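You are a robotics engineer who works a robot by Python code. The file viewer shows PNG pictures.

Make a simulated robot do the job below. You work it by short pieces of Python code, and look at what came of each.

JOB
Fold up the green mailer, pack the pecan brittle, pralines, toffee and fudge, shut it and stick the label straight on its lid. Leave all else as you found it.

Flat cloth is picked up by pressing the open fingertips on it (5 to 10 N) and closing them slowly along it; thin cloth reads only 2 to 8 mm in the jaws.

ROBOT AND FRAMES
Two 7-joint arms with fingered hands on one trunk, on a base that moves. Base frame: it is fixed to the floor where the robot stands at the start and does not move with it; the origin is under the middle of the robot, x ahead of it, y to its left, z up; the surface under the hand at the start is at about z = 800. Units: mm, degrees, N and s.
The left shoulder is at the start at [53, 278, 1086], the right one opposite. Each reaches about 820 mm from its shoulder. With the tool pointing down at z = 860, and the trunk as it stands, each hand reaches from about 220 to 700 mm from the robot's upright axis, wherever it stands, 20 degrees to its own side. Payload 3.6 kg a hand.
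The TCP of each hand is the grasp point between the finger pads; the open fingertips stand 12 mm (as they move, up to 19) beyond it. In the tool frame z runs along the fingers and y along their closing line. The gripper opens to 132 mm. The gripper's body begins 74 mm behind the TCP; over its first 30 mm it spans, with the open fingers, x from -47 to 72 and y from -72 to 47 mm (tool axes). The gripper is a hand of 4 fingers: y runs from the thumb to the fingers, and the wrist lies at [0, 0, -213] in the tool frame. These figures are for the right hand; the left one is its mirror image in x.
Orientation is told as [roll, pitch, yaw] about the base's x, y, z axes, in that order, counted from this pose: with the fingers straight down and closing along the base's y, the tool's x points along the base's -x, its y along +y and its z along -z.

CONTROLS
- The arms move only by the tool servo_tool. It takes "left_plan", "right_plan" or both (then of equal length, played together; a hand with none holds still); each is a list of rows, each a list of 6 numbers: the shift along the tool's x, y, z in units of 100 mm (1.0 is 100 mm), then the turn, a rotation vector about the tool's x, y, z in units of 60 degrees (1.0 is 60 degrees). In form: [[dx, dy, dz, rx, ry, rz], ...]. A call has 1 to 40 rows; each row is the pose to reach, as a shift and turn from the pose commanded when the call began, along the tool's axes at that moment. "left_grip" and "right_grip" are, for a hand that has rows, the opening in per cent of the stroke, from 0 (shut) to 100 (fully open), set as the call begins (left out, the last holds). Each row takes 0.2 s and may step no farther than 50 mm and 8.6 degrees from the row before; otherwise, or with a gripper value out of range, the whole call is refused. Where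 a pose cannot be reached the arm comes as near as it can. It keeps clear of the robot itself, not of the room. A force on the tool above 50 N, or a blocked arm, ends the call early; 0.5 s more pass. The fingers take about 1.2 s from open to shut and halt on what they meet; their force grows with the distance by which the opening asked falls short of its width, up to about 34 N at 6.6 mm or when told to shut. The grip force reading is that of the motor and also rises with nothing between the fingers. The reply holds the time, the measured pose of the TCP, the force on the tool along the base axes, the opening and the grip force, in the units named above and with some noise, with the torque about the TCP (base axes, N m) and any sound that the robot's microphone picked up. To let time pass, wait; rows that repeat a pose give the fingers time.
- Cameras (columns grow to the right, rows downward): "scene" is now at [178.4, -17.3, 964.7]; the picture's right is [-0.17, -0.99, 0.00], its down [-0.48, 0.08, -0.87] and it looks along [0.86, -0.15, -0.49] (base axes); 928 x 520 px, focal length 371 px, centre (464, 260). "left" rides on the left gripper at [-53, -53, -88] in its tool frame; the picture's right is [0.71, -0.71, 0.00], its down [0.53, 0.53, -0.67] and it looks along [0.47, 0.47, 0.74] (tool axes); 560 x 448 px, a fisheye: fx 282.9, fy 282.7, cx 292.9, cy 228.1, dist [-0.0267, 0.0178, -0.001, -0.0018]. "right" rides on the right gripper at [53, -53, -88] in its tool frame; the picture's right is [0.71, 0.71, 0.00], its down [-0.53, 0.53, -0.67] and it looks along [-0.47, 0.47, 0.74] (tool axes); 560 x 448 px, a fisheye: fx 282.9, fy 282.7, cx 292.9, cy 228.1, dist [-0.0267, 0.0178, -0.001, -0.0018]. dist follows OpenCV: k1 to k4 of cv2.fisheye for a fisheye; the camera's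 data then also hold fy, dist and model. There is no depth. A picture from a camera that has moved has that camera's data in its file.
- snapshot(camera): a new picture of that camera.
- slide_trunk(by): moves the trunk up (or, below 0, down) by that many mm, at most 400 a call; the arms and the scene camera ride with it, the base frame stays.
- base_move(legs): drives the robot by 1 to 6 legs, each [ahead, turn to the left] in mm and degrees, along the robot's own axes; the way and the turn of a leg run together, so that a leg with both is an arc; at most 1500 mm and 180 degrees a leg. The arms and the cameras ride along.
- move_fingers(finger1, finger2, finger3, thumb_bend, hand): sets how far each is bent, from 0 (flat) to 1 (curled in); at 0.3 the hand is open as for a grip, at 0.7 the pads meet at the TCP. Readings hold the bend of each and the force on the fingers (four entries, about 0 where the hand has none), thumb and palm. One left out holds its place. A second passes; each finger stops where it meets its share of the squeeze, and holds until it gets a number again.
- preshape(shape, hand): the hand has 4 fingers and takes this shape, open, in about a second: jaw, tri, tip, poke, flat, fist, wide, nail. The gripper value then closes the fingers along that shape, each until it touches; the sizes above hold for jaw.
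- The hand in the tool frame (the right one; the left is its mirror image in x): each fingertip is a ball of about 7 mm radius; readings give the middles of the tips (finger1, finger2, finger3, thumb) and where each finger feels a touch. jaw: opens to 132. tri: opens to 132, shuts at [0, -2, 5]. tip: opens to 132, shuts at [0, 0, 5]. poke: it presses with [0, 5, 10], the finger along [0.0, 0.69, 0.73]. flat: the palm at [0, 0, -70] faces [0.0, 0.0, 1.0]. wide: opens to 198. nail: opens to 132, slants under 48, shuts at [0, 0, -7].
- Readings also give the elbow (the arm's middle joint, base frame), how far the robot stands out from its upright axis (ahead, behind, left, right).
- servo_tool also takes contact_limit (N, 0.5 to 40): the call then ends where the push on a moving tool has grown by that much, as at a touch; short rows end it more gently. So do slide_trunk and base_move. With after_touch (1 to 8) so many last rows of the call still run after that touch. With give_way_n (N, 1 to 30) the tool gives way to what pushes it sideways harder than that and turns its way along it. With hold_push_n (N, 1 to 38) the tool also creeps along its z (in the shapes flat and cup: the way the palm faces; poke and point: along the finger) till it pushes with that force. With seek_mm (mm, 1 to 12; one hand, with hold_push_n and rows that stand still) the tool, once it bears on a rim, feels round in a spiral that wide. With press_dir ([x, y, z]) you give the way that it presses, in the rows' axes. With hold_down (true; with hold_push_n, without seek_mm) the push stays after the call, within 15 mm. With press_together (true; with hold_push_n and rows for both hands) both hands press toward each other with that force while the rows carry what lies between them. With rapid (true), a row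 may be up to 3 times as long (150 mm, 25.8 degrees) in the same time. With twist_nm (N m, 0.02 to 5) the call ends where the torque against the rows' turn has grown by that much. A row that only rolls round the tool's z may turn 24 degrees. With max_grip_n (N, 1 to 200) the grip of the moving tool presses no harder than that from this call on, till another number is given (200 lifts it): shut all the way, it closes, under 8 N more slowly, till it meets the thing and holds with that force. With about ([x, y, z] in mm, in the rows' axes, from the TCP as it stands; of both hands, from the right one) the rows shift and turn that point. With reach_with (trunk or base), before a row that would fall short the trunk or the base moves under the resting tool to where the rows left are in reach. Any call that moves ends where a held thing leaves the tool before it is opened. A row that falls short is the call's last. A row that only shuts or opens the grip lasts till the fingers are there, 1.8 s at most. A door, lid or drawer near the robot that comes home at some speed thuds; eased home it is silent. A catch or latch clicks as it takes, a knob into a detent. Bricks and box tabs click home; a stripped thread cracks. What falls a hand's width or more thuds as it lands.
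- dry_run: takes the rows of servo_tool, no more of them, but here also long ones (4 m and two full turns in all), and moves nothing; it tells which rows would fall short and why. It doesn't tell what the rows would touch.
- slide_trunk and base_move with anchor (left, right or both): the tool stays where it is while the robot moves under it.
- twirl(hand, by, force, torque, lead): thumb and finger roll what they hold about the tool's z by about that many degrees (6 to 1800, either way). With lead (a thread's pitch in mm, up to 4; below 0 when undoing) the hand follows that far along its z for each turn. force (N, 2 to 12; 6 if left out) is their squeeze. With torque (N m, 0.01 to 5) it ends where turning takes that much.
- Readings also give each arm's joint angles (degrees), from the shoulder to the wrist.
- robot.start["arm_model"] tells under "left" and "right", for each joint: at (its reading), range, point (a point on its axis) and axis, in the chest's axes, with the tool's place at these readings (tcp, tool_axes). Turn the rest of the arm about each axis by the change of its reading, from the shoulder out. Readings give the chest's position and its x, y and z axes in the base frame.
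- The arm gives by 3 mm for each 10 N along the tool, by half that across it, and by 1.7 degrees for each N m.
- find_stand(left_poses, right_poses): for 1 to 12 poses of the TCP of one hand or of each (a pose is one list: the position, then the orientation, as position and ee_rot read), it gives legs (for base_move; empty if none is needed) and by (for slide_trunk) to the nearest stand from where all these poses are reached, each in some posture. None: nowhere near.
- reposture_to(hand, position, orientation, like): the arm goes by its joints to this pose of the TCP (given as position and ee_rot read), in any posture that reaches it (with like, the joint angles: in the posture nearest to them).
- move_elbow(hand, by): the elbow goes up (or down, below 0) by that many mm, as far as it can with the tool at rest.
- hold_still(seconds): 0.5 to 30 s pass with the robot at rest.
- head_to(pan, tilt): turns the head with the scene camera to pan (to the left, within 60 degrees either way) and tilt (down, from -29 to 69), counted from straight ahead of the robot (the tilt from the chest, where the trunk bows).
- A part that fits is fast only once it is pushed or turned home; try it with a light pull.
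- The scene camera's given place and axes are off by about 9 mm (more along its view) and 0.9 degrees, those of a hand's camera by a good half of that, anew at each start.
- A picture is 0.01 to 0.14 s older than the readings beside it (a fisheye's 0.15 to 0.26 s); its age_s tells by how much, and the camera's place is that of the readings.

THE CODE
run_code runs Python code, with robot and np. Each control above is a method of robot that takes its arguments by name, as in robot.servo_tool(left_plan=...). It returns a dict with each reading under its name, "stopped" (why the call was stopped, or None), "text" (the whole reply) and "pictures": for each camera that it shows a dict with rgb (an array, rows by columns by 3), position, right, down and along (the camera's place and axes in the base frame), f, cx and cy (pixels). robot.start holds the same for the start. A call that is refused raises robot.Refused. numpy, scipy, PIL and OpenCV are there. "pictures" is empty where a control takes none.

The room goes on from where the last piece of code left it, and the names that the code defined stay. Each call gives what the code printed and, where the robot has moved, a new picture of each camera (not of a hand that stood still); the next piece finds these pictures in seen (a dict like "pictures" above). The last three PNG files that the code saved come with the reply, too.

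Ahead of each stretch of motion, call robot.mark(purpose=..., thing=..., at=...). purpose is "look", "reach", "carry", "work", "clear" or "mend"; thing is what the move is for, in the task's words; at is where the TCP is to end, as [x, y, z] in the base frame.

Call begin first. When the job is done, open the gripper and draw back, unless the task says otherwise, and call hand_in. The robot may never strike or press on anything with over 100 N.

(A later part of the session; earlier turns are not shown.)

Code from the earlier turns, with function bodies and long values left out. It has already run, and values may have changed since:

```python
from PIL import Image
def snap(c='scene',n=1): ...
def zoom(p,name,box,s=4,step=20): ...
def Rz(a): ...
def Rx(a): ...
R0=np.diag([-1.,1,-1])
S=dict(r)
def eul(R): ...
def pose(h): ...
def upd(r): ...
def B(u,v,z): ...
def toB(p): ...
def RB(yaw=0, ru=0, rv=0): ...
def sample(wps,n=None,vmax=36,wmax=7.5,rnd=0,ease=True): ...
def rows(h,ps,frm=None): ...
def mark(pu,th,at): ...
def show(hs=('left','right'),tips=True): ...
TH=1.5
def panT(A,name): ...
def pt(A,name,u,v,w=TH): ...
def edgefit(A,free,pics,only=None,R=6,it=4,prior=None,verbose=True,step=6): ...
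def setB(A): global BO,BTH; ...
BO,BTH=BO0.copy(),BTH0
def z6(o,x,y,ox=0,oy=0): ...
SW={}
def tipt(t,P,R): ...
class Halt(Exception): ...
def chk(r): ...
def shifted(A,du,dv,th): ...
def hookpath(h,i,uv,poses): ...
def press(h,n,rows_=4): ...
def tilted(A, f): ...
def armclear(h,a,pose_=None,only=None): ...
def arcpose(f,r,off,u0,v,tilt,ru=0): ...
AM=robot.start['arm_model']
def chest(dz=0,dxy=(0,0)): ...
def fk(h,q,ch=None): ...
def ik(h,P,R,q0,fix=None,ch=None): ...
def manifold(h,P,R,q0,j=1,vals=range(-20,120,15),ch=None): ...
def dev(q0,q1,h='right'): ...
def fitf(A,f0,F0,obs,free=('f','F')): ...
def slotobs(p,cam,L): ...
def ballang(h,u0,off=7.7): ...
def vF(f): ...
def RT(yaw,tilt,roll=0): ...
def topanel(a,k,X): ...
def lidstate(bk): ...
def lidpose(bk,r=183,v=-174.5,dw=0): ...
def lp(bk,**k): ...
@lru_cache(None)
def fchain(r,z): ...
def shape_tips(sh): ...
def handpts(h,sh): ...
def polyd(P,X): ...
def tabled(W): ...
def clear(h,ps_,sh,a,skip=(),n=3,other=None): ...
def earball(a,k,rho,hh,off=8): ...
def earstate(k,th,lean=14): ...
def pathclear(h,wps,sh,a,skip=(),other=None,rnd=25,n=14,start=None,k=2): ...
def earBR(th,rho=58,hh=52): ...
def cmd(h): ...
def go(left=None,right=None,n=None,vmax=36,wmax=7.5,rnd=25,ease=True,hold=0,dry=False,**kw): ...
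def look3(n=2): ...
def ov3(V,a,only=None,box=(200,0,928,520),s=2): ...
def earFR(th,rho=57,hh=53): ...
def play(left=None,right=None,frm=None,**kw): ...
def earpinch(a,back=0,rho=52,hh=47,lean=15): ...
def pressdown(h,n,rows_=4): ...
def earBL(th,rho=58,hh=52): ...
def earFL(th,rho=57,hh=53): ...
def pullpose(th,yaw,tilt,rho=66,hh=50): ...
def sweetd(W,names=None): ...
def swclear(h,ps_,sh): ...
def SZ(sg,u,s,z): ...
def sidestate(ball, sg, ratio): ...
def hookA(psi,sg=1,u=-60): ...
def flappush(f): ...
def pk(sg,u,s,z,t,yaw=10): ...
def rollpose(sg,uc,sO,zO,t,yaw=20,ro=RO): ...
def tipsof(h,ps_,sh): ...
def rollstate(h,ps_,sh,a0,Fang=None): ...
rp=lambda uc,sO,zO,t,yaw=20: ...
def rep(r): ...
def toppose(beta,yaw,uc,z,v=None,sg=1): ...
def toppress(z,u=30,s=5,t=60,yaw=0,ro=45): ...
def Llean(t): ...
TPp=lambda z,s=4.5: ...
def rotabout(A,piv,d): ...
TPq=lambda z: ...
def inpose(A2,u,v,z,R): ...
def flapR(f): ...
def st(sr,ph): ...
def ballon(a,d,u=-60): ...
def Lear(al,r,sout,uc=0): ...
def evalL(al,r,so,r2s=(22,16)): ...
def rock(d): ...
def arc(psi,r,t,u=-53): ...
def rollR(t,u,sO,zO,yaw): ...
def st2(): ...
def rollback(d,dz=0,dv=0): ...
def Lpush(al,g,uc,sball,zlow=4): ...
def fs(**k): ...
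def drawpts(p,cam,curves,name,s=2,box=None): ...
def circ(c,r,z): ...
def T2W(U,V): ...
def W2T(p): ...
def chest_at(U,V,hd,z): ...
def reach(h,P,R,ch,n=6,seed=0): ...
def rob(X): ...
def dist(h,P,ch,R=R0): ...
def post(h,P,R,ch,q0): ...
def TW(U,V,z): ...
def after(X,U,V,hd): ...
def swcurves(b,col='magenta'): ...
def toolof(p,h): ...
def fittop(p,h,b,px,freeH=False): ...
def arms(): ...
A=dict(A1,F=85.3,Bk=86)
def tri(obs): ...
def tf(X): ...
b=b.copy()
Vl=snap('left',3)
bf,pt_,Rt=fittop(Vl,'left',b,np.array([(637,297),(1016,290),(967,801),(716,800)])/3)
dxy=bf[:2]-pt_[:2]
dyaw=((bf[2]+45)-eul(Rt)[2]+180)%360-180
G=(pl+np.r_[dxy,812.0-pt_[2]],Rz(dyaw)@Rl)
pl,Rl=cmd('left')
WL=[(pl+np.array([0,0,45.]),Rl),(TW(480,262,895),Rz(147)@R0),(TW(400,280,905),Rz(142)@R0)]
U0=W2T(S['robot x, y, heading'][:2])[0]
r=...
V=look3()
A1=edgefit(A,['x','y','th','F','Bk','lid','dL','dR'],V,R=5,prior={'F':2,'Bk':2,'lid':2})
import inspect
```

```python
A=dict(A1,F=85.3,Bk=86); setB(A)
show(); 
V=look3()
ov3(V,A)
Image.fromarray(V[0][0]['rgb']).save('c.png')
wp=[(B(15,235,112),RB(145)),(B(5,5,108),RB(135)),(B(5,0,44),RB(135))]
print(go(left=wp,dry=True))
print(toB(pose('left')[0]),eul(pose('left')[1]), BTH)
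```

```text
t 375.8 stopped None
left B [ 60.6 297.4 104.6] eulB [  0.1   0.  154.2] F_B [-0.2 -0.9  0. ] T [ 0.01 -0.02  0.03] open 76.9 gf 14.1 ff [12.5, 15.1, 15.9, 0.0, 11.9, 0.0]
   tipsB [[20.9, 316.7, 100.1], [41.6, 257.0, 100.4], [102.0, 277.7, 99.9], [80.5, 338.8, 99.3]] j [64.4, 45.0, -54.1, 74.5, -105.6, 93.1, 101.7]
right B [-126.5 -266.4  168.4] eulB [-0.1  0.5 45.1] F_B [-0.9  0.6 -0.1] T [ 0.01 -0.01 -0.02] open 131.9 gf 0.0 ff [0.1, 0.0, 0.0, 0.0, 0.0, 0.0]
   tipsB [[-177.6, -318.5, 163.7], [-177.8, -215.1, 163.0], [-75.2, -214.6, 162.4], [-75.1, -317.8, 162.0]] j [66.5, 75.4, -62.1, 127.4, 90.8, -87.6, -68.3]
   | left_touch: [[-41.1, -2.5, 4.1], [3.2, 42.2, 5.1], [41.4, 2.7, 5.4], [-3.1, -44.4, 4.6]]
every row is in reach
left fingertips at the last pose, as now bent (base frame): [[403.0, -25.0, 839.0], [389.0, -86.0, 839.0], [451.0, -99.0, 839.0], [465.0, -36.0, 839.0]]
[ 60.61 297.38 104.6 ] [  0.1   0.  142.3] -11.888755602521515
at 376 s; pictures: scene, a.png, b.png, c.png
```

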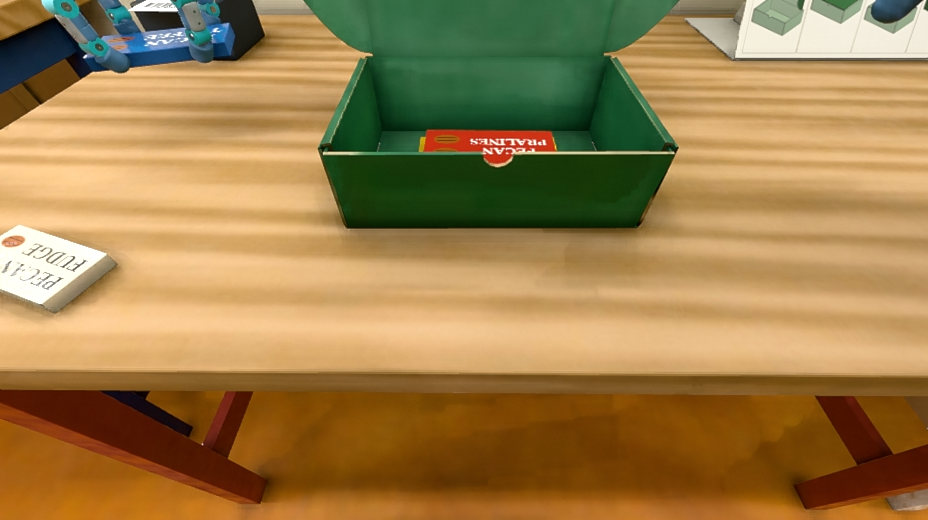

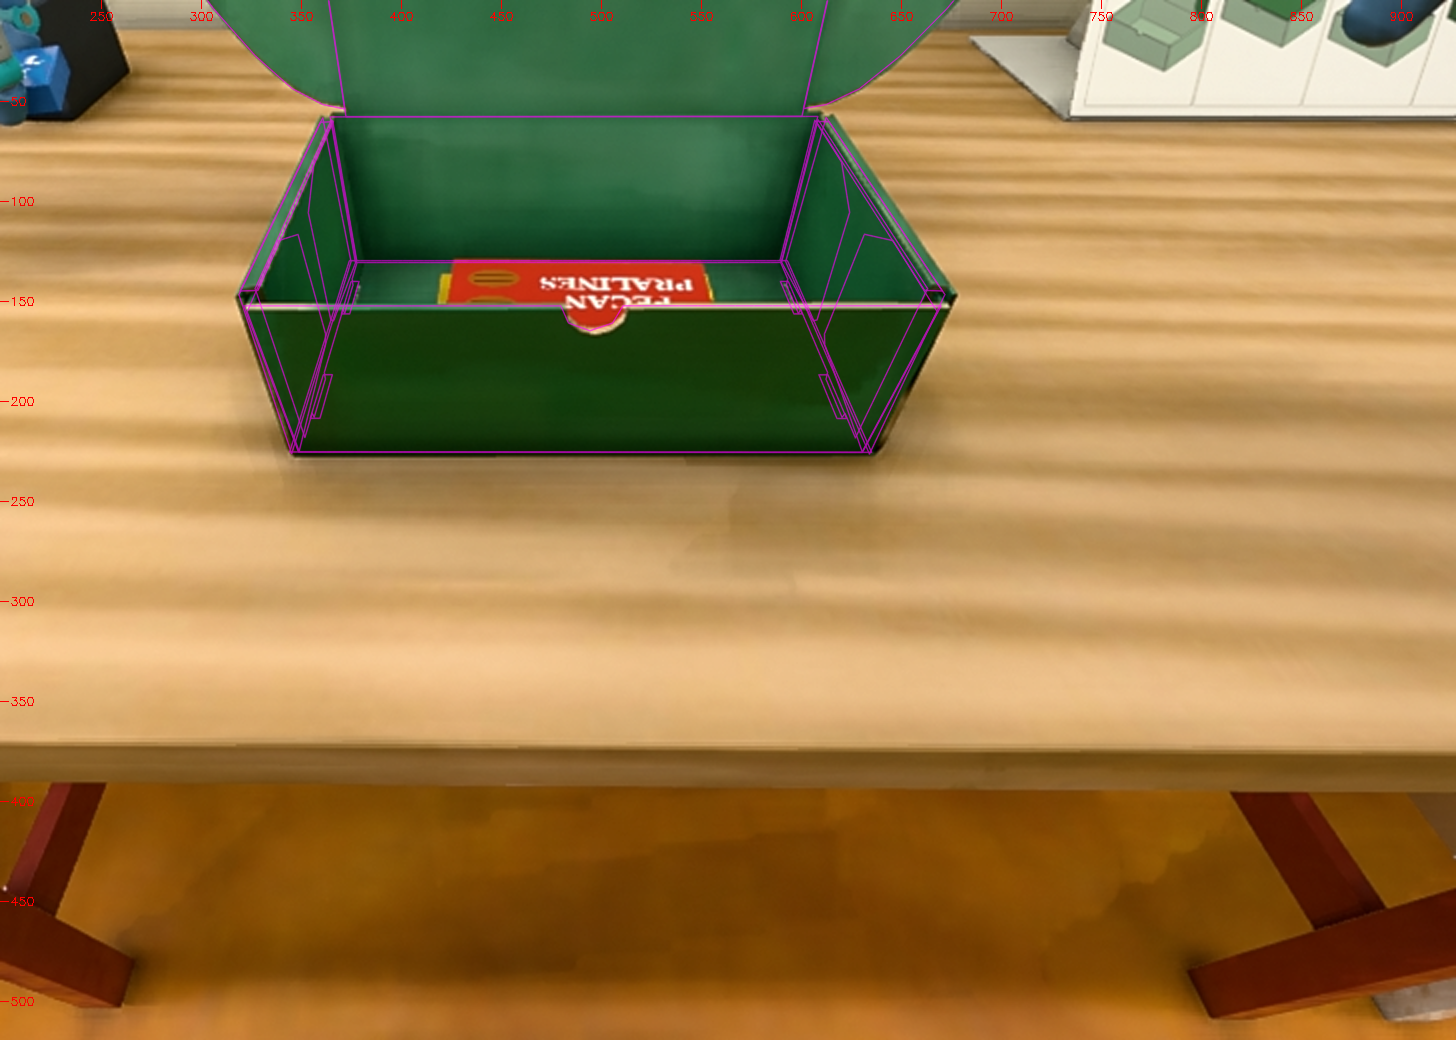

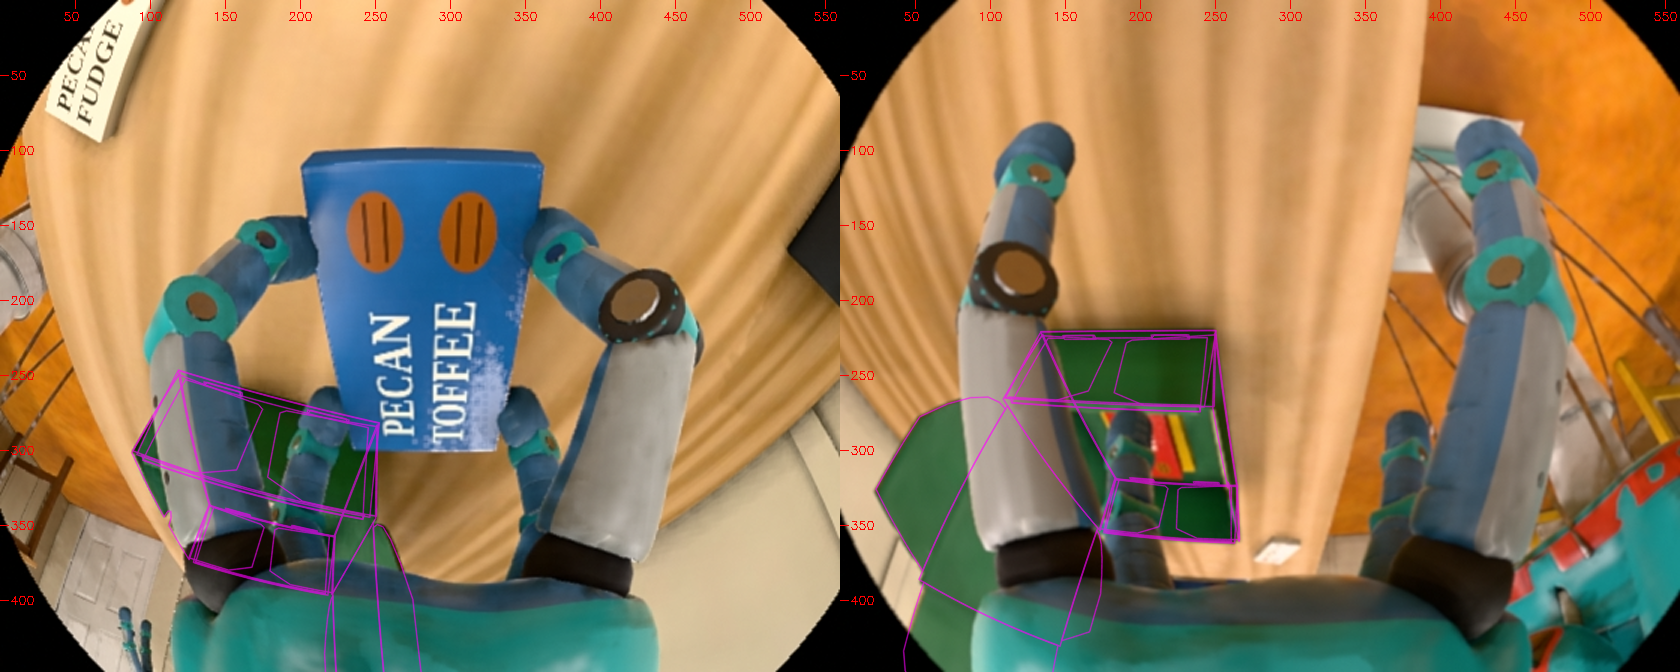

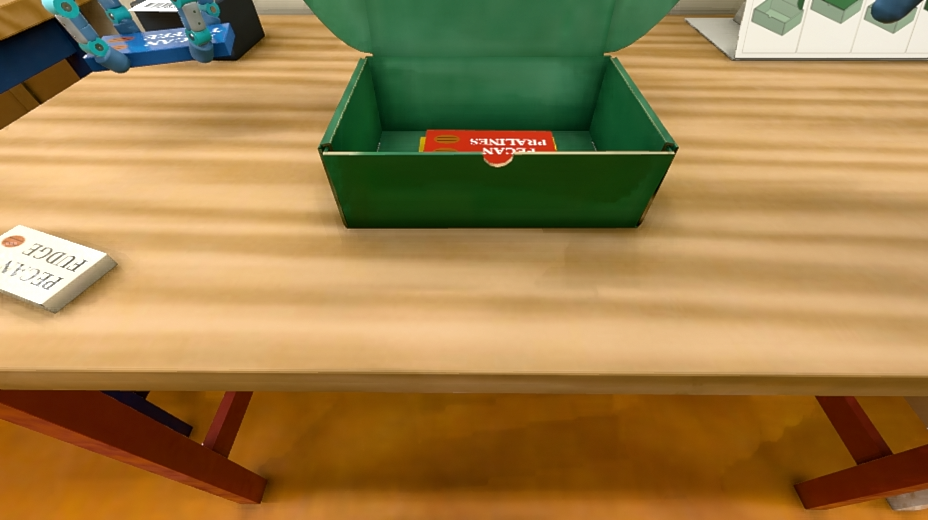

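```python
wp=[(B(5,225,112),RB(145)),(B(0,5,110),RB(135)),(B(5,0,44),RB(135))]
pathclear('left',wp,57,A,n=16)
pathclear('left',[(B(0,0,118),RB(135))],76,A,n=4,start=(B(5,0,40),RB(135)))
```

```text
0 [ 47. 279. 106.] [(58.5, 'dL', 'f2l1'), (94.4, 'table', 'tip3')]
  1 [ 33. 261. 108.] [(39.4, 'dL', 'f2l1'), (87.1, 'SL', 'f1l2')]
  2 [ 19. 243. 110.] [(28.8, 'dL', 'f2l1'), (72.8, 'SL', 'f1l2')]
  3 [  8. 223. 111.] [(29.6, 'dL', 'f2l1'), (56.7, 'SL', 'f1l2')]
  4 [  4. 200. 112.] [(33.7, 'dL', 'f2l1'), (38.4, 'SL', 'tip1')]
  5 [  4. 177. 112.] [(23.3, 'SL', 'tip1'), (23.3, 'TL', 'tip1')]
  6 [  3. 154. 111.] [(19.2, 'IL', 'tip1'), (19.2, 'TL', 'tip1')]
  7 [  3. 131. 111.] [(24.1, 'IL', 'tip2'), (24.1, 'TL', 'tip2')]
  8 [  2. 108. 111.] [(20.8, 'SL', 'tip0'), (20.8, 'TL', 'tip0')]
  9 [  2.  85. 111.] [(18.6, 'IL', 'tip3'), (18.6, 'TL', 'tip3')]
  10 [  1.  62. 111.] [(28.4, 'IL', 'tip3'), (28.4, 'TL', 'tip3')]
  11 [  1.  39. 110.] [(40.8, 'lid', 'f2l1'), (46.7, 'tuck', 'wrist')]
  12 [  0.  17. 108.] [(41.5, 'lid', 'f2l1'), (46.6, 'tuck', 'wrist')]
  13 [ 2.  4. 90.] [(38.6, 'lid', 'f2l1'), (42.0, 'Bk', 'f2l2')]
  14 [ 3.  2. 67.] [(34.1, 'lid', 'f3l1'), (34.2, 'Bk', 'f3l1')]
  15 [ 5. -0. 44.] [(30.0, 'Bk', 'f2l1'), (30.0, 'lid', 'f2l1')]
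  0 [ 4. -0. 60.] [(27.9, 'Bk', 'f2l1'), (27.9, 'lid', 'f2l1')]
  1 [ 2. -0. 79.] [(31.1, 'lid', 'f3l2'), (32.0, 'Bk', 'f3l2')]
  2 [ 1. -0. 98.] [(34.7, 'lid', 'f2l2'), (38.7, 'Bk', 'tip2')]
  3 [  0.   0. 118.] [(38.3, 'lid', 'f3l2'), (49.1, 'tuck', 'wrist')]
at 376 s; pictures: none, as the robot has not moved
```

```python
mark('carry','toffee',B(5,0,40))
wp=[(B(5,225,112),RB(145)),(B(0,5,110),RB(135)),(B(5,0,44),RB(135))]
chk(go(left=wp,rnd=35))
r=go(left=[(B(5,0,33),RB(135))],n=3,ease=False,contact_limit=2.5)
show(['left'])
```

```text
t 380.7 stopped stopped in row 3 (left hand): the force on the tool changed by as much as was asked; the commanded pose now lies on the row's line, as far along as the tool got
left B [ 6.4  1.4 42.2] eulB [  0.   -0.2 135.2] F_B [ 0.8 -1.2  0.3] T [ 0.05 -0.02 -0.05] open 76.8 gf 14.3 ff [12.0, 15.7, 15.9, 0.0, 11.8, 0.2]
   tipsB [[-24.8, 32.5, 37.9], [-24.7, -30.6, 37.9], [37.8, -29.8, 36.2], [38.8, 34.1, 37.0]] j [73.7, 6.1, -66.1, 56.1, -111.7, 86.7, 106.0]
   | left_touch: [[-40.9, -2.7, 5.5], [2.6, 42.3, 4.7], [42.6, 1.9, 5.0], [-3.2, -43.3, 5.2]] | stopped in row 3 (left hand): the force on the tool changed by as much as was asked; the commanded pose now lies on the row's line, as far along as the tool got
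at 381 s; pictures: scene, left
```

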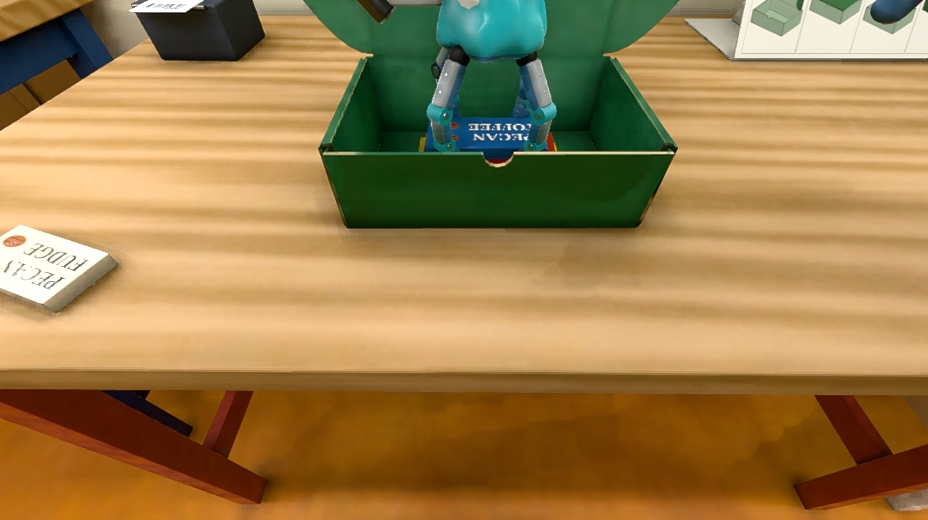

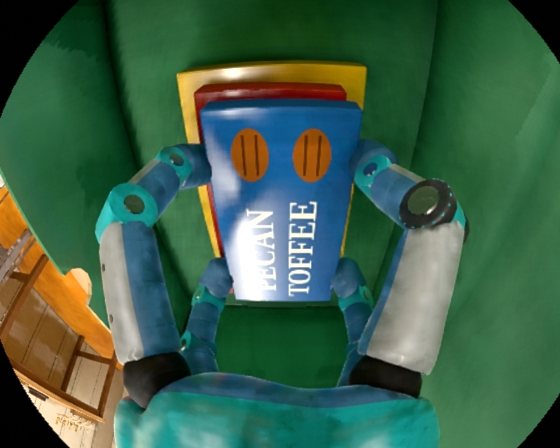

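```python
b=SW['fudge']
Rf=Rz(b[2]+45)@R0
pre=np.array([b[0],b[1],839.])
wp=[(B(3,0,116),RB(135)),(B(-25,185,114),RB(127)),(pre+[0,0,25],Rf),(pre,Rf)]
print(go(left=wp,dry=True))
pathclear('left',wp,76,A,n=12,rnd=30)
print(toB(pre))
```

```text
every row is in reach
left fingertips at the last pose, as now bent (base frame): [[360.0, 355.0, 832.0], [327.0, 303.0, 832.0], [381.0, 271.0, 832.0], [415.0, 324.0, 832.0]]
  0 [ 5.  1. 81.] [(29.2, 'lid', 'f2l2'), (30.5, 'Bk', 'f2l2')]
  1 [  1.  17. 114.] [(36.6, 'lid', 'f3l2'), (46.0, 'Bk', 'tip3')]
  2 [ -5.  55. 115.] [(30.7, 'IL', 'tip0'), (30.7, 'TL', 'tip0')]
  3 [-11.  94. 115.] [(23.4, 'SL', 'tip3'), (23.4, 'TL', 'tip3')]
  4 [-17. 133. 115.] [(30.4, 'IL', 'tip1'), (30.4, 'TL', 'tip1')]
  5 [-24. 172. 114.] [(21.6, 'SL', 'tip2'), (21.6, 'TL', 'tip2')]
  6 [-39. 207. 107.] [(33.3, 'SL', 'tip2'), (33.3, 'TL', 'tip2')]
  7 [-59. 240.  98.] [(58.2, 'SL', 'f2l2'), (58.2, 'TL', 'f2l2')]
  8 [-79. 272.  88.] [(76.2, 'table', 'tip0'), (85.3, 'SL', 'f2l2')]
  9 [-99. 305.  79.] [(66.6, 'table', 'tip0'), (114.6, 'SL', 'f2l2')]
  10 [-119.  337.   68.] [(56.1, 'table', 'tip0'), (145.1, 'SL', 'f2l1')]
  11 [-129.  354.   39.] [(27.0, 'table', 'tip0'), (162.4, 'SL', 'f2l1')]
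[-129.14  354.17   39.  ]
at 381 s; pictures: scene
```

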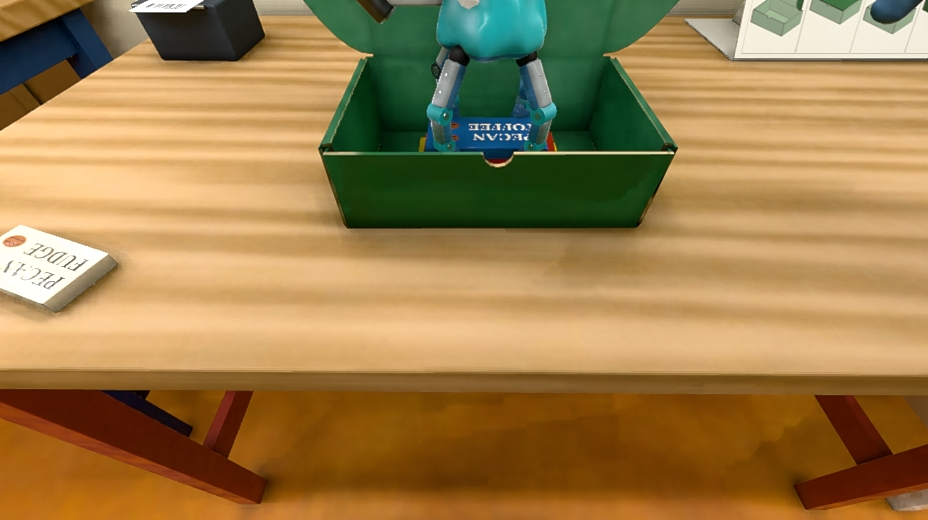

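```python
mark('clear','toffee',B(3,0,116))
chk(upd(robot.servo_tool(left_plan=[[0,0,0,0,0,0]]*2,left_grip=76)))
mark('reach','fudge',[b[0],b[1],812])
chk(go(left=wp,rnd=30))
show(['left'])
pl=snap('left',2)
drawpts(pl,'left',swcurves(b),'a.png',s=2)
zoom(pl,'b.png',(140,40,440,340),s=3)
```

```text
t 385.8 stopped None
left B [-130.   353.7   40. ] eulB [  0.2   0.2 116.1] F_B [-0.4  0.2  0.3] T [ 0.01  0.02 -0.03] open 101.5 gf 0.1 ff [0.0, 0.0, 0.0, 0.0, 0.0, 0.0]
   tipsB [[-154.7, 405.0, 35.1], [-181.9, 329.1, 34.8], [-104.7, 303.6, 35.2], [-78.2, 378.3, 34.8]] j [42.4, 72.0, -58.0, 120.0, -108.0, 79.3, 81.8]
at 386 s; pictures: scene, left, a.png, b.png
```

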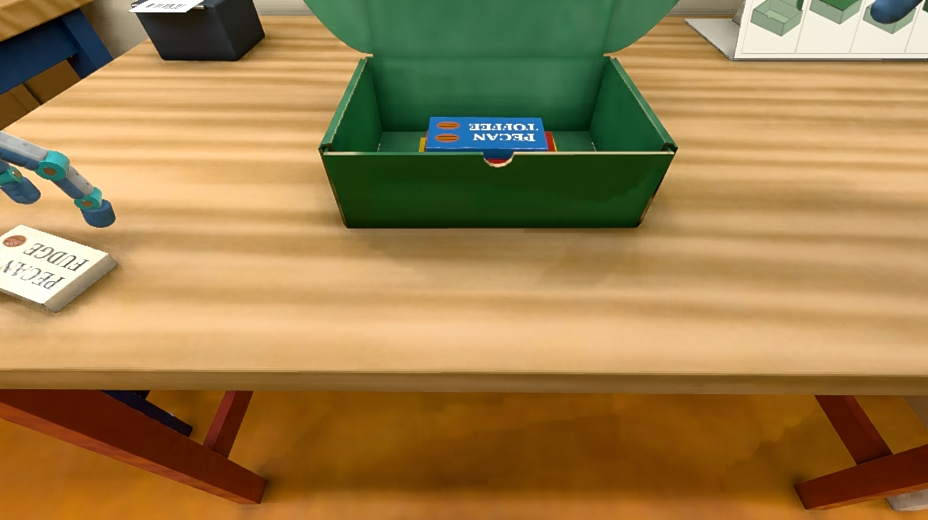

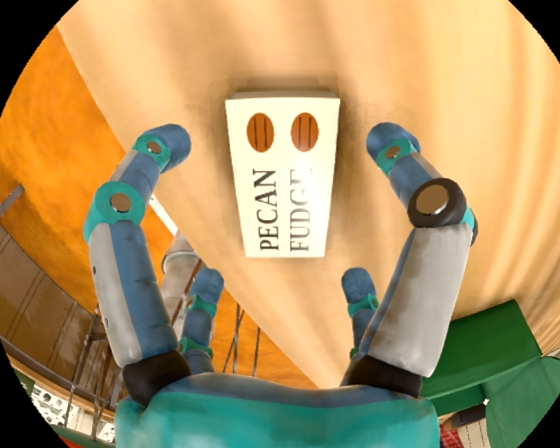

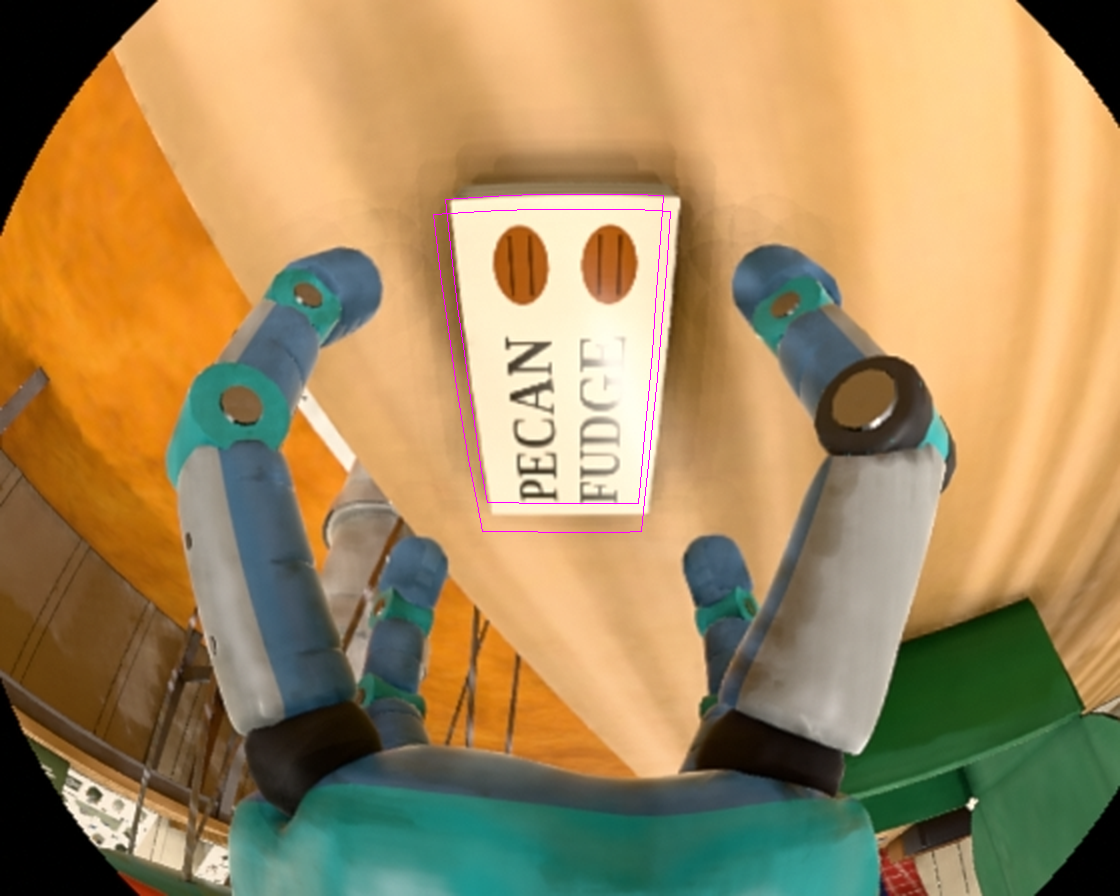

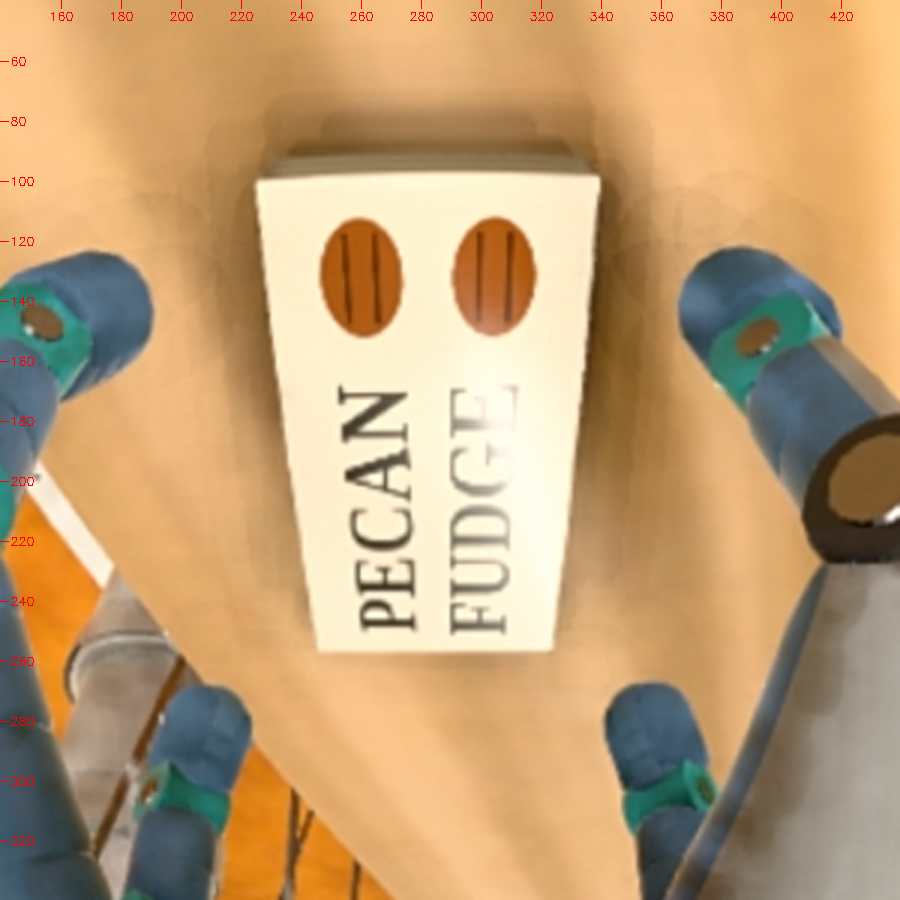

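```python
bf,ptool,Rtool=fittop(pl,'left',b,[(225.3,99.8),(339.7,98.5),(245.3,256.8),(324,256.8)])
print(pose('left')[0],cmd('left')[0])
```

```text
fit [372.7 315.1  59.   96.9  48.5  -2. ] rms 0.3 tool [369.4 313.2 837.9] [  0.    0.1 104.2]
[367.3 312.5 840. ] [367.57 311.52 838.03]
at 386 s; pictures: scene
```

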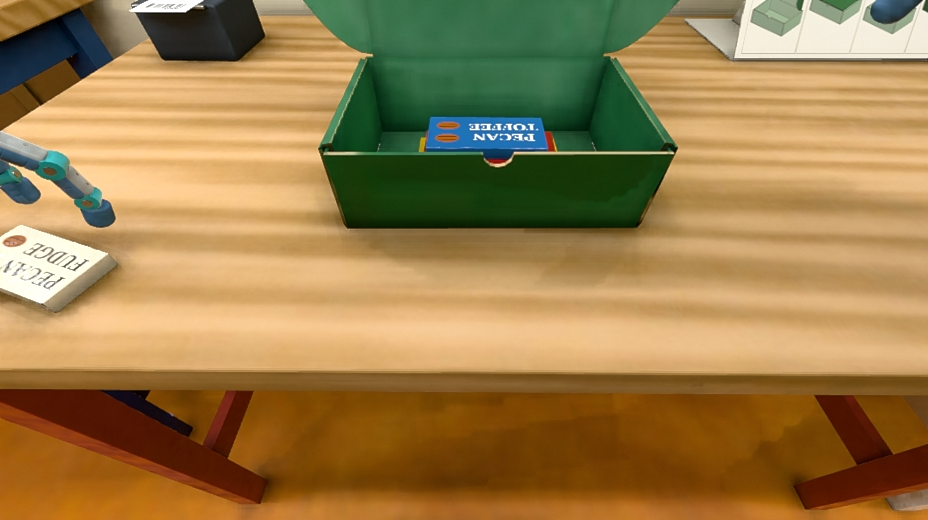

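```python
p0,r0=cmd('left')
d=np.r_[bf[:2]-ptool[:2],812.3-838.3]
chk(go(left=[(p0+d,Rz(bf[2]+45)@R0)],n=4))
chk(upd(robot.servo_tool(left_plan=[[0,0,0,0,0,0]]*2,left_grip=0,max_grip_n=14)))
show(['left'])
```

```text
t 389.0 stopped None
left B [-126.9  355.3   13.7] eulB [ -0.2   0.  115.9] F_B [-0.1 -0.  -0.1] T [-0.03  0.03  0.01] open 69.4 gf 14.2 ff [12.6, 14.0, 13.5, 0.1, 12.5, 0.0]
   tipsB [[-143.9, 390.7, 8.2], [-163.0, 337.6, 8.4], [-109.3, 317.5, 8.8], [-90.1, 373.1, 8.8]] j [40.7, 69.7, -59.7, 116.9, -111.4, 77.3, 80.6]
   | left_mean force: [0.09, -0.05, 0.35] | left_touch: [[-37.1, -3.2, 5.1], [3.1, 36.8, 5.3], [38.3, 3.1, 4.9], [-2.9, -39.7, 4.8]] | right_mean force: [-0.11, -0.1, 0.0]
at 389 s; pictures: scene, left
```

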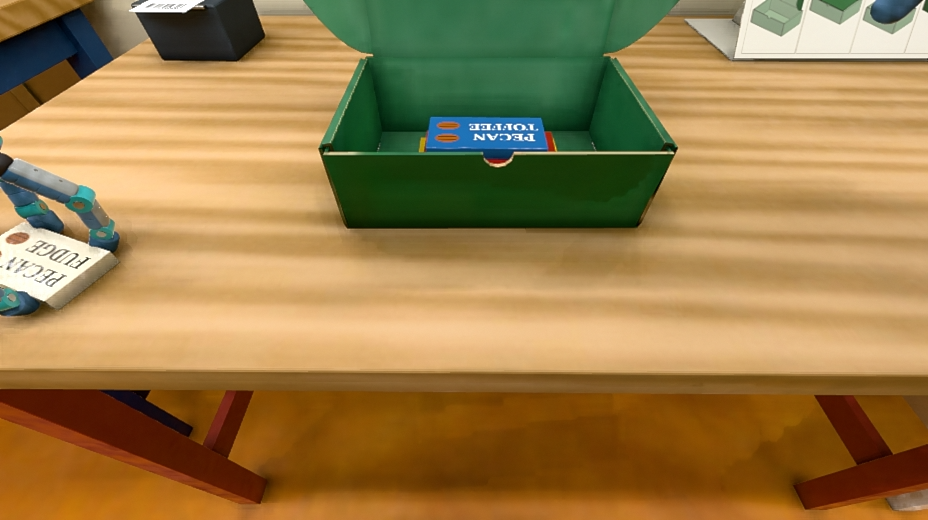

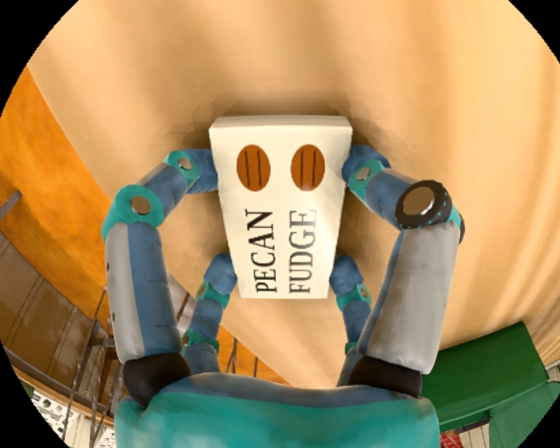

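```python
mark('carry','fudge',B(4,0,53))
p0,r0=cmd('left')
wp=[(p0+[0,0,40],r0),(B(-30,195,114),RB(127)),(B(0,3,112),RB(135)),(B(3,0,57),RB(135))]
chk(go(left=wp,rnd=35))
r=go(left=[(B(3,0,46),RB(135))],n=3,ease=False,contact_limit=2.5)
show(['left'])
```

```text
t 393.4 stopped stopped in row 2 (left hand): the force on the tool changed by as much as was asked; the commanded pose now lies on the row's line, as far along as the tool got
left B [ 0.4 -0.8 54.7] eulB [  0.    0.1 134.8] F_B [-0.3 -0.4  0. ] T [ 0.06 -0.03  0.04] open 68.8 gf 13.8 ff [13.5, 14.5, 14.8, 0.0, 13.2, 0.0]
   tipsB [[-27.1, 27.2, 49.1], [-28.0, -29.2, 49.5], [29.6, -29.6, 50.0], [29.5, 28.0, 49.7]] j [74.3, 7.2, -65.9, 59.1, -111.1, 87.8, 107.6]
   | left_touch: [[-35.9, -3.5, 4.8], [2.9, 36.8, 4.4], [38.1, 2.7, 5.0], [-2.9, -39.7, 4.9]] | stopped in row 2 (left hand): the force on the tool changed by as much as was asked; the commanded pose now lies on the row's line, as far along as the tool got
at 393 s; pictures: scene, left
```

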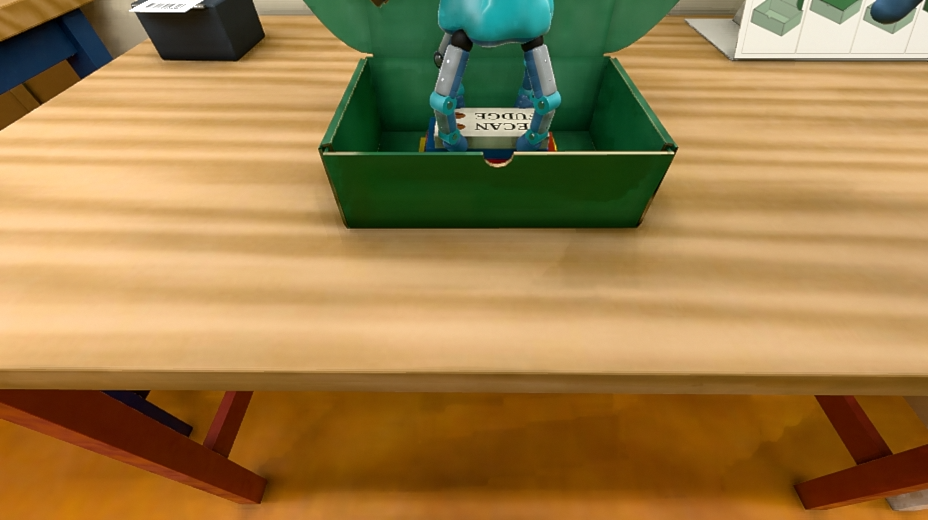

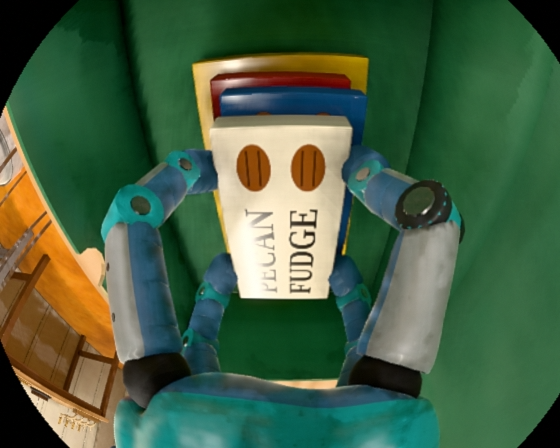

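```python
V=look3()
A2=edgefit(A,['x','y','th','lid','dL','dR','tuck'],V,R=5,prior=dict(x=3,y=3,th=1,lid=4,dL=4,dR=4,tuck=4))
def flappose(a,h,d=119,dep=48,lean=8,spin=0,back=0):
    s=1 if h=='left' else -1
    T=panT(a,'dL' if s>0 else 'dR')
    # upright reference: flap x->+z(world B), y->+v, z->-u
    Rup=np.array([[0,0,-1],[0,1,0],[1,0,0.]])
    Rt=Rup.T@Rx(-s*lean)@Rz(45+spin)@R0
    R=T[:3,:3]@Rt
    P=(T@np.array([157.5+d,s*(115.3+dep),TH/2,1]))[:3]
    return (P-R@np.array([0,0,5.+back]),R)
def alpha(a): return 180-a['Bk']-a['lid']
def st(a,al=None,fl=None,tk=None):
    a=dict(a)
    if al is not None: a['lid']=180-a['Bk']-al
    if fl is not None: a['dL']=a['dR']=fl
    if tk is not None: a['tuck']=tk
    return a
print(alpha(A))
for h in('left','right'):
    q=np.array(S[h+'_joint angles'],float)
    for al,fl in[(97,0),(97,35),(97,70),(97,100),(80,100),(60,100),(45,100),(35,95)]:
        a=st(A,al,fl); P=flappose(a,h)
        o='right' if h=='left' else 'left'
        q,e=ik(h,*P,q); 
        print(h,al,fl,toB(P[0]).round(0),eul(Rz(-BTH)@P[1]).round(0),q.round(0),round(e,1),clear(h,P,1,a,skip=[('tip','d'+h[0].upper()),('f','d'+h[0].upper())],n=2,other=(o,flappose(a,o),1)))
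print(AM['left']['range'],AM['right']['range'])
```

```text
{'x': 421.0, 'y': -61.0, 'th': -11.9, 'lid': -2.1, 'dL': 0.4, 'dR': 3.9, 'tuck': 5.9} n {'Bk': 4, 'F': 128, 'IL': 21, 'IR': 33, 'SL': 59, 'SR': 90, 'TL': 34, 'TR': 38, 'base': 115, 'dL': 9, 'dR': 39, 'eBL': 1, 'eBR': 10, 'eFL': 31, 'eFR': 28, 'lid': 6, 'tuck': 6} med 1.18
96.93079217125936
left 97 0 [101. 164. 201.] [-1. 11. 45.] [ 85.  24. -57.  40. -94.  99. -13.] 0.0 [(22.0, 'tuck', 'palm'), (28.4, 'lid', 'f2l1')]
left 97 35 [ 73. 155. 204.] [ 1.  7. 80.] [ 81.  31. -55.  63. -96.  98.  36.] 0.0 [(18.3, 'tuck', 'palm'), (28.4, 'lid', 'f3l1')]
left 97 70 [ 55. 132. 206.] [  1.   3. 115.] [  78.   27.  -48.   70. -106.  104.   77.] 0.0 [(14.1, 'tuck', 'palm'), (26.6, 'lid', 'f2l1')]
left 97 100 [ 53. 107. 207.] [ -2.  -0. 145.] [  78.   20.  -46.   66. -114.  109.  107.] 0.0 [(9.9, 'tuck', 'palm'), (15.2, 'lid', 'f2l1')]
left 80 100 [ 17. 107. 192.] [-12.  14. 144.] [  69.   26.  -48.   96. -126.  107.  122.] 0.0 [(9.9, 'tuck', 'palm'), (15.2, 'lid', 'f2l1')]
left 60 100 [-18. 107. 161.] [-25.  29. 139.] [  61.   29.  -58.  117. -149.  104.  135.] 0.0 [(9.9, 'tuck', 'palm'), (15.2, 'lid', 'f2l1')]
left 45 100 [-36. 107. 131.] [-38.  40. 131.] [  68.   33.  -82.  123. -164.  100.  156.] 0.0 [(9.9, 'tuck', 'palm'), (15.2, 'lid', 'f2l1')]
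left 35 95 [-44. 111. 109.] [-52.  43. 119.] [  82.   28. -104.  122. -164.  100.  172.] 12.6 [(10.5, 'SL', 'f0l1'), (10.5, 'TL', 'f0l1')]
right 97 0 [ 101. -164.  201.] [11. -1. 44.] [  85.   33.  -64.   47.   94.  -97. -103.] 0.0 [(22.0, 'tuck', 'palm'), (28.4, 'lid', 'f2l1')]
right 97 35 [  73. -155.  204.] [ 7.  1. 10.] [ 82.  40. -64.  68.  92. -93. -55.] 0.0 [(18.3, 'tuck', 'palm'), (28.4, 'lid', 'f2l1')]
right 97 70 [  55. -132.  206.] [  3.   1. -25.] [ 83.  40. -65.  76.  89. -93. -12.] 0.0 [(14.1, 'tuck', 'palm'), (26.6, 'lid', 'f1l1')]
right 97 100 [  53. -107.  207.] [ -0.  -2. -55.] [ 86.  34. -67.  73.  87. -96.  20.] 0.0 [(9.9, 'tuck', 'palm'), (15.2, 'lid', 'f1l1')]
right 80 100 [  17. -107.  192.] [ 14. -11. -57.] [ 80.  43. -67. 102.  71. -90.  40.] 0.0 [(9.9, 'tuck', 'palm'), (15.2, 'lid', 'f1l1')]
right 60 100 [ -18. -107.  161.] [ 32. -22. -62.] [ 73.  44. -73. 123.  42. -92.  58.] 0.0 [(9.9, 'tuck', 'palm'), (15.2, 'lid', 'f1l1')]
right 45 100 [ -36. -107.  131.] [ 47. -28. -68.] [ 67.  41. -84. 129.  16. -97.  68.] 0.0 [(9.9, 'tuck', 'palm'), (15.2, 'lid', 'f1l1')]
right 35 95 [ -44. -111.  109.] [ 56. -35. -70.] [  65.   39.  -94.  128.   -2. -100.   69.] 0.0 [(10.5, 'SR', 'f3l1'), (10.5, 'TR', 'f3l1')]
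[[-66.0, 170.0], [-23.0, 147.0], [-147.0, 147.0], [2.0, 144.0], [-164.0, 164.0], [-115.0, 115.0], [-172.0, 172.0]] [[-66.0, 170.0], [-23.0, 147.0], [-147.0, 147.0], [2.0, 144.0], [-164.0, 164.0], [-115.0, 115.0], [-172.0, 172.0]]
at 393 s; pictures: none, as the robot has not moved
```

```python
A=dict(A2); setB(A)
print([toB(x).round(0) for x in fk('left',np.array(S['left_joint angles']))[2]], chest())
def seqL(h,d,dep,lean,ale):
    return [flappose(st(A,al,fl),h,d,dep,lean) for al,fl in[(96,0),(96,35),(96,70),(96,100),(80,100),(65,100),(55,100),(50,100),(45,98),(40,97),(35,95)] if al>=ale]
for d,dep,lean in[(119,48,8),(117,54,4)]:
    ps=[(B(0,0,130),RB(135)),(B(-10,120,200),RB(90)),(B(60,165,235),RB(50))]+seqL('left',d,dep,lean,35)
    print(robot.dry_run(left_plan=rows('left',ps,cmd('left')))['text'])
ps=[(B(60,-165,235),RB(45))]+seqL('right',119,48,8,35)
print(robot.dry_run(right_plan=rows('right',ps,cmd('right')))['text'])
```

```text
[array([-467.,  235.,  374.]), array([-448.,  299.,  388.]), array([-359.,  291.,  357.]), array([-155.,  245.,  291.]), array([-88., 176., 277.]), array([  1.,   2., 270.]), array([  1.,   2., 215.])] (array([ -48.3,   58.2, 1173.1]), array([[ 0.98,  0.2 ,  0.02],
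       [-0.2 ,  0.98, -0.  ],
       [-0.02,  0.  ,  1.  ]]))
left hand would fall short: row 14 (row 14: joint 5, 7 at its end (1 is at the shoulder); short by 9.0 mm and 4.0 degrees; another posture of the arm reaches the last pose; with reach_with the robot looks for a place from which the rows are in reach)
left fingertips at the last pose, as now bent (base frame): [[397.0, 83.0, 881.0], [388.0, 28.0, 884.0], [414.0, 27.0, 935.0], [423.0, 85.0, 931.0]]
every row is in reach
left fingertips at the last pose, as now bent (base frame): [[393.0, 83.0, 876.0], [384.0, 28.0, 879.0], [414.0, 26.0, 928.0], [423.0, 84.0, 924.0]]
every row is in reach
right fingertips at the last pose, as now bent (base frame): [[351.0, -103.0, 864.0], [396.0, -122.0, 955.0], [370.0, -221.0, 948.0], [326.0, -203.0, 856.0]]
at 393 s; pictures: scene
```

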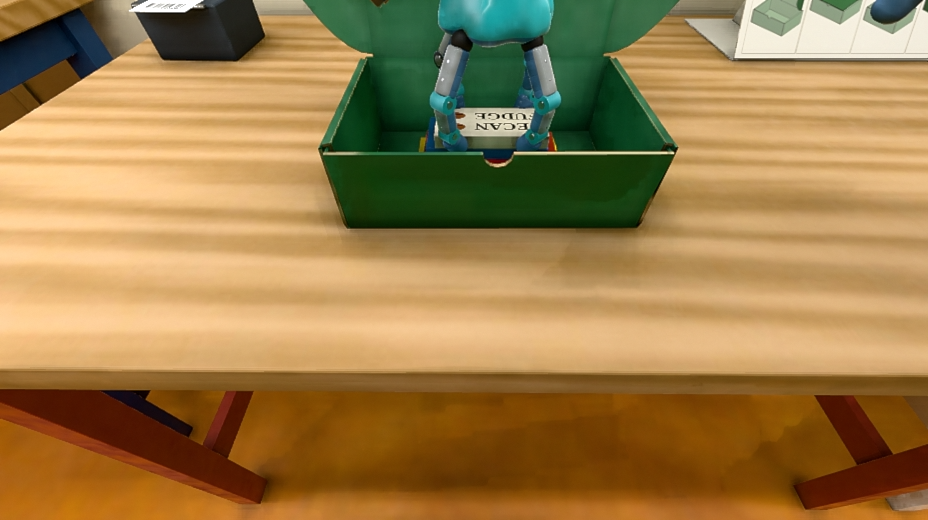

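```python
GP=dict(d=117,dep=54,lean=4)
preL=flappose(A,'left',back=30,**GP); preR=flappose(A,'right',back=30,**GP)
wl=[(B(0,0,100),RB(135)),(B(-5,75,175),RB(105)),(B(40,165,245),RB(62)),preL]
wr=[(B(10,-200,248),RB(45)),preR]
pathclear('left',wl,62,A,n=14,rnd=35)
pathclear('right',wr,80,A,n=8,rnd=35)
print(go(left=wl,right=wr,dry=True))
for h in('left','right'):
    o='right' if h=='left' else 'left'
    for al,fl in[(96,0),(96,50),(96,100),(60,100),(45,98),(40,97),(35,95)]:
        a=st(A,al,fl); P=flappose(a,h,**GP)
        print(h,al,fl,toB(P[0]).round(0),clear(h,P,1,a,skip=[('tip','d'+h[0].upper()),('f','d'+h[0].upper())],n=3,other=(o,flappose(a,o,**GP),1)))
```

```text
0 [ 0.  3. 88.] [(37.2, 'lid', 'f3l1'), (40.3, 'Bk', 'f3l2')]
  1 [ -1.  17. 117.] [(37.6, 'lid', 'f3l1'), (45.3, 'tuck', 'wrist')]
  2 [ -2.  35. 135.] [(36.8, 'lid', 'f3l1'), (52.0, 'tuck', 'wrist')]
  3 [ -3.  52. 152.] [(36.5, 'lid', 'f3l1'), (50.7, 'dL', 'f3l1')]
  4 [ -3.  69. 168.] [(34.8, 'lid', 'f3l1'), (43.4, 'dL', 'f3l1')]
  5 [  1.  85. 182.] [(30.9, 'lid', 'f3l1'), (34.0, 'tuck', 'f3l1')]
  6 [  7. 100. 194.] [(25.2, 'lid', 'f3l1'), (25.4, 'tuck', 'f3l1')]
  7 [ 15. 114. 206.] [(18.2, 'tuck', 'f3l1'), (19.2, 'lid', 'f3l1')]
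  8 [ 22. 129. 217.] [(13.2, 'tuck', 'f3l1'), (14.2, 'lid', 'f3l1')]
  9 [ 29. 143. 228.] [(12.4, 'tuck', 'f3l1'), (13.5, 'lid', 'f3l2')]
  10 [ 40. 156. 236.] [(13.0, 'tuck', 'f3l1'), (13.1, 'dL', 'tip3')]
  11 [ 56. 165. 239.] [(8.1, 'dL', 'tip3'), (15.3, 'lid', 'f3l2')]
  12 [ 78. 169. 235.] [(10.6, 'dL', 'tip3'), (19.0, 'lid', 'f3l2')]
  13 [101. 172. 229.] [(26.9, 'dL', 'tip3'), (31.6, 'tuck', 'palm')]
  0 [-100. -253.  183.] [(121.9, 'SR', 'tip2'), (121.9, 'TR', 'tip2')]
  1 [ -74. -241.  199.] [(114.2, 'dR', 'f2l2'), (126.9, 'SR', 'tip2')]
  2 [ -48. -228.  214.] [(90.6, 'dR', 'f2l2'), (113.7, 'lid', 'f2l2')]
  3 [ -22. -215.  229.] [(69.1, 'dR', 'tip2'), (86.5, 'lid', 'f2l2')]
  4 [   6. -203.  241.] [(46.7, 'dR', 'tip2'), (59.5, 'tuck', 'f2l1')]
  5 [  37. -191.  242.] [(20.9, 'dR', 'tip2'), (32.0, 'tuck', 'f2l1')]
  6 [  67. -181.  236.] [(9.4, 'dR', 'tip2'), (18.8, 'lid', 'f2l2')]
  7 [  98. -172.  229.] [(31.2, 'tuck', 'palm'), (34.7, 'dR', 'tip2')]
every row is in reach
left fingertips at the last pose, as now bent (base frame): [[587.0, 108.0, 1019.0], [532.0, 119.0, 1025.0], [521.0, 63.0, 1029.0], [578.0, 51.0, 1023.0]]
right fingertips at the last pose, as now bent (base frame): [[418.0, -284.0, 1026.0], [446.0, -185.0, 1031.0], [545.0, -213.0, 1020.0], [517.0, -312.0, 1014.0]]
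left 96 0 [ 98. 170. 199.] [(21.7, 'tuck', 'palm'), (31.4, 'lid', 'f2l1'), (51.5, 'dL', 'palm')]
left 96 50 [ 57. 150. 203.] [(15.6, 'tuck', 'palm'), (31.4, 'lid', 'f2l1'), (51.5, 'dL', 'palm')]
left 96 100 [ 45. 106. 205.] [(8.6, 'tuck', 'palm'), (18.1, 'lid', 'f2l1'), (51.5, 'dL', 'palm')]
left 60 100 [-22. 106. 157.] [(8.6, 'tuck', 'palm'), (18.1, 'lid', 'f2l1'), (51.5, 'dL', 'palm')]
left 45 98 [-39. 108. 126.] [(9.1, 'tuck', 'palm'), (19.2, 'lid', 'f2l1'), (30.5, 'IL', 'f0l2')]
left 40 97 [-42. 109. 115.] [(9.3, 'tuck', 'palm'), (18.2, 'IL', 'f0l2'), (18.2, 'TL', 'f0l2')]
left 35 95 [-45. 111. 103.] [(5.8, 'TL', 'f0l2'), (6.1, 'SL', 'f0l2'), (6.2, 'IL', 'f0l2')]
right 96 0 [  98. -170.  199.] [(21.7, 'tuck', 'palm'), (31.4, 'lid', 'f1l1'), (51.5, 'dR', 'palm')]
right 96 50 [  57. -150.  203.] [(15.6, 'tuck', 'palm'), (31.4, 'lid', 'f2l1'), (51.5, 'dR', 'palm')]
right 96 100 [  45. -106.  205.] [(8.6, 'tuck', 'palm'), (18.1, 'lid', 'f1l1'), (51.5, 'dR', 'palm')]
right 60 100 [ -22. -106.  157.] [(8.6, 'tuck', 'palm'), (18.1, 'lid', 'f1l1'), (51.5, 'dR', 'palm')]
right 45 98 [ -39. -108.  126.] [(9.1, 'tuck', 'palm'), (19.2, 'lid', 'f1l1'), (30.5, 'IR', 'f3l2')]
right 40 97 [ -42. -109.  115.] [(9.3, 'tuck', 'palm'), (18.2, 'IR', 'f3l2'), (18.2, 'TR', 'f3l2')]
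right 35 95 [ -45. -111.  103.] [(5.8, 'TR', 'f3l2'), (6.1, 'SR', 'f3l2'), (6.2, 'IR', 'f3l2')]
at 393 s; pictures: scene
```

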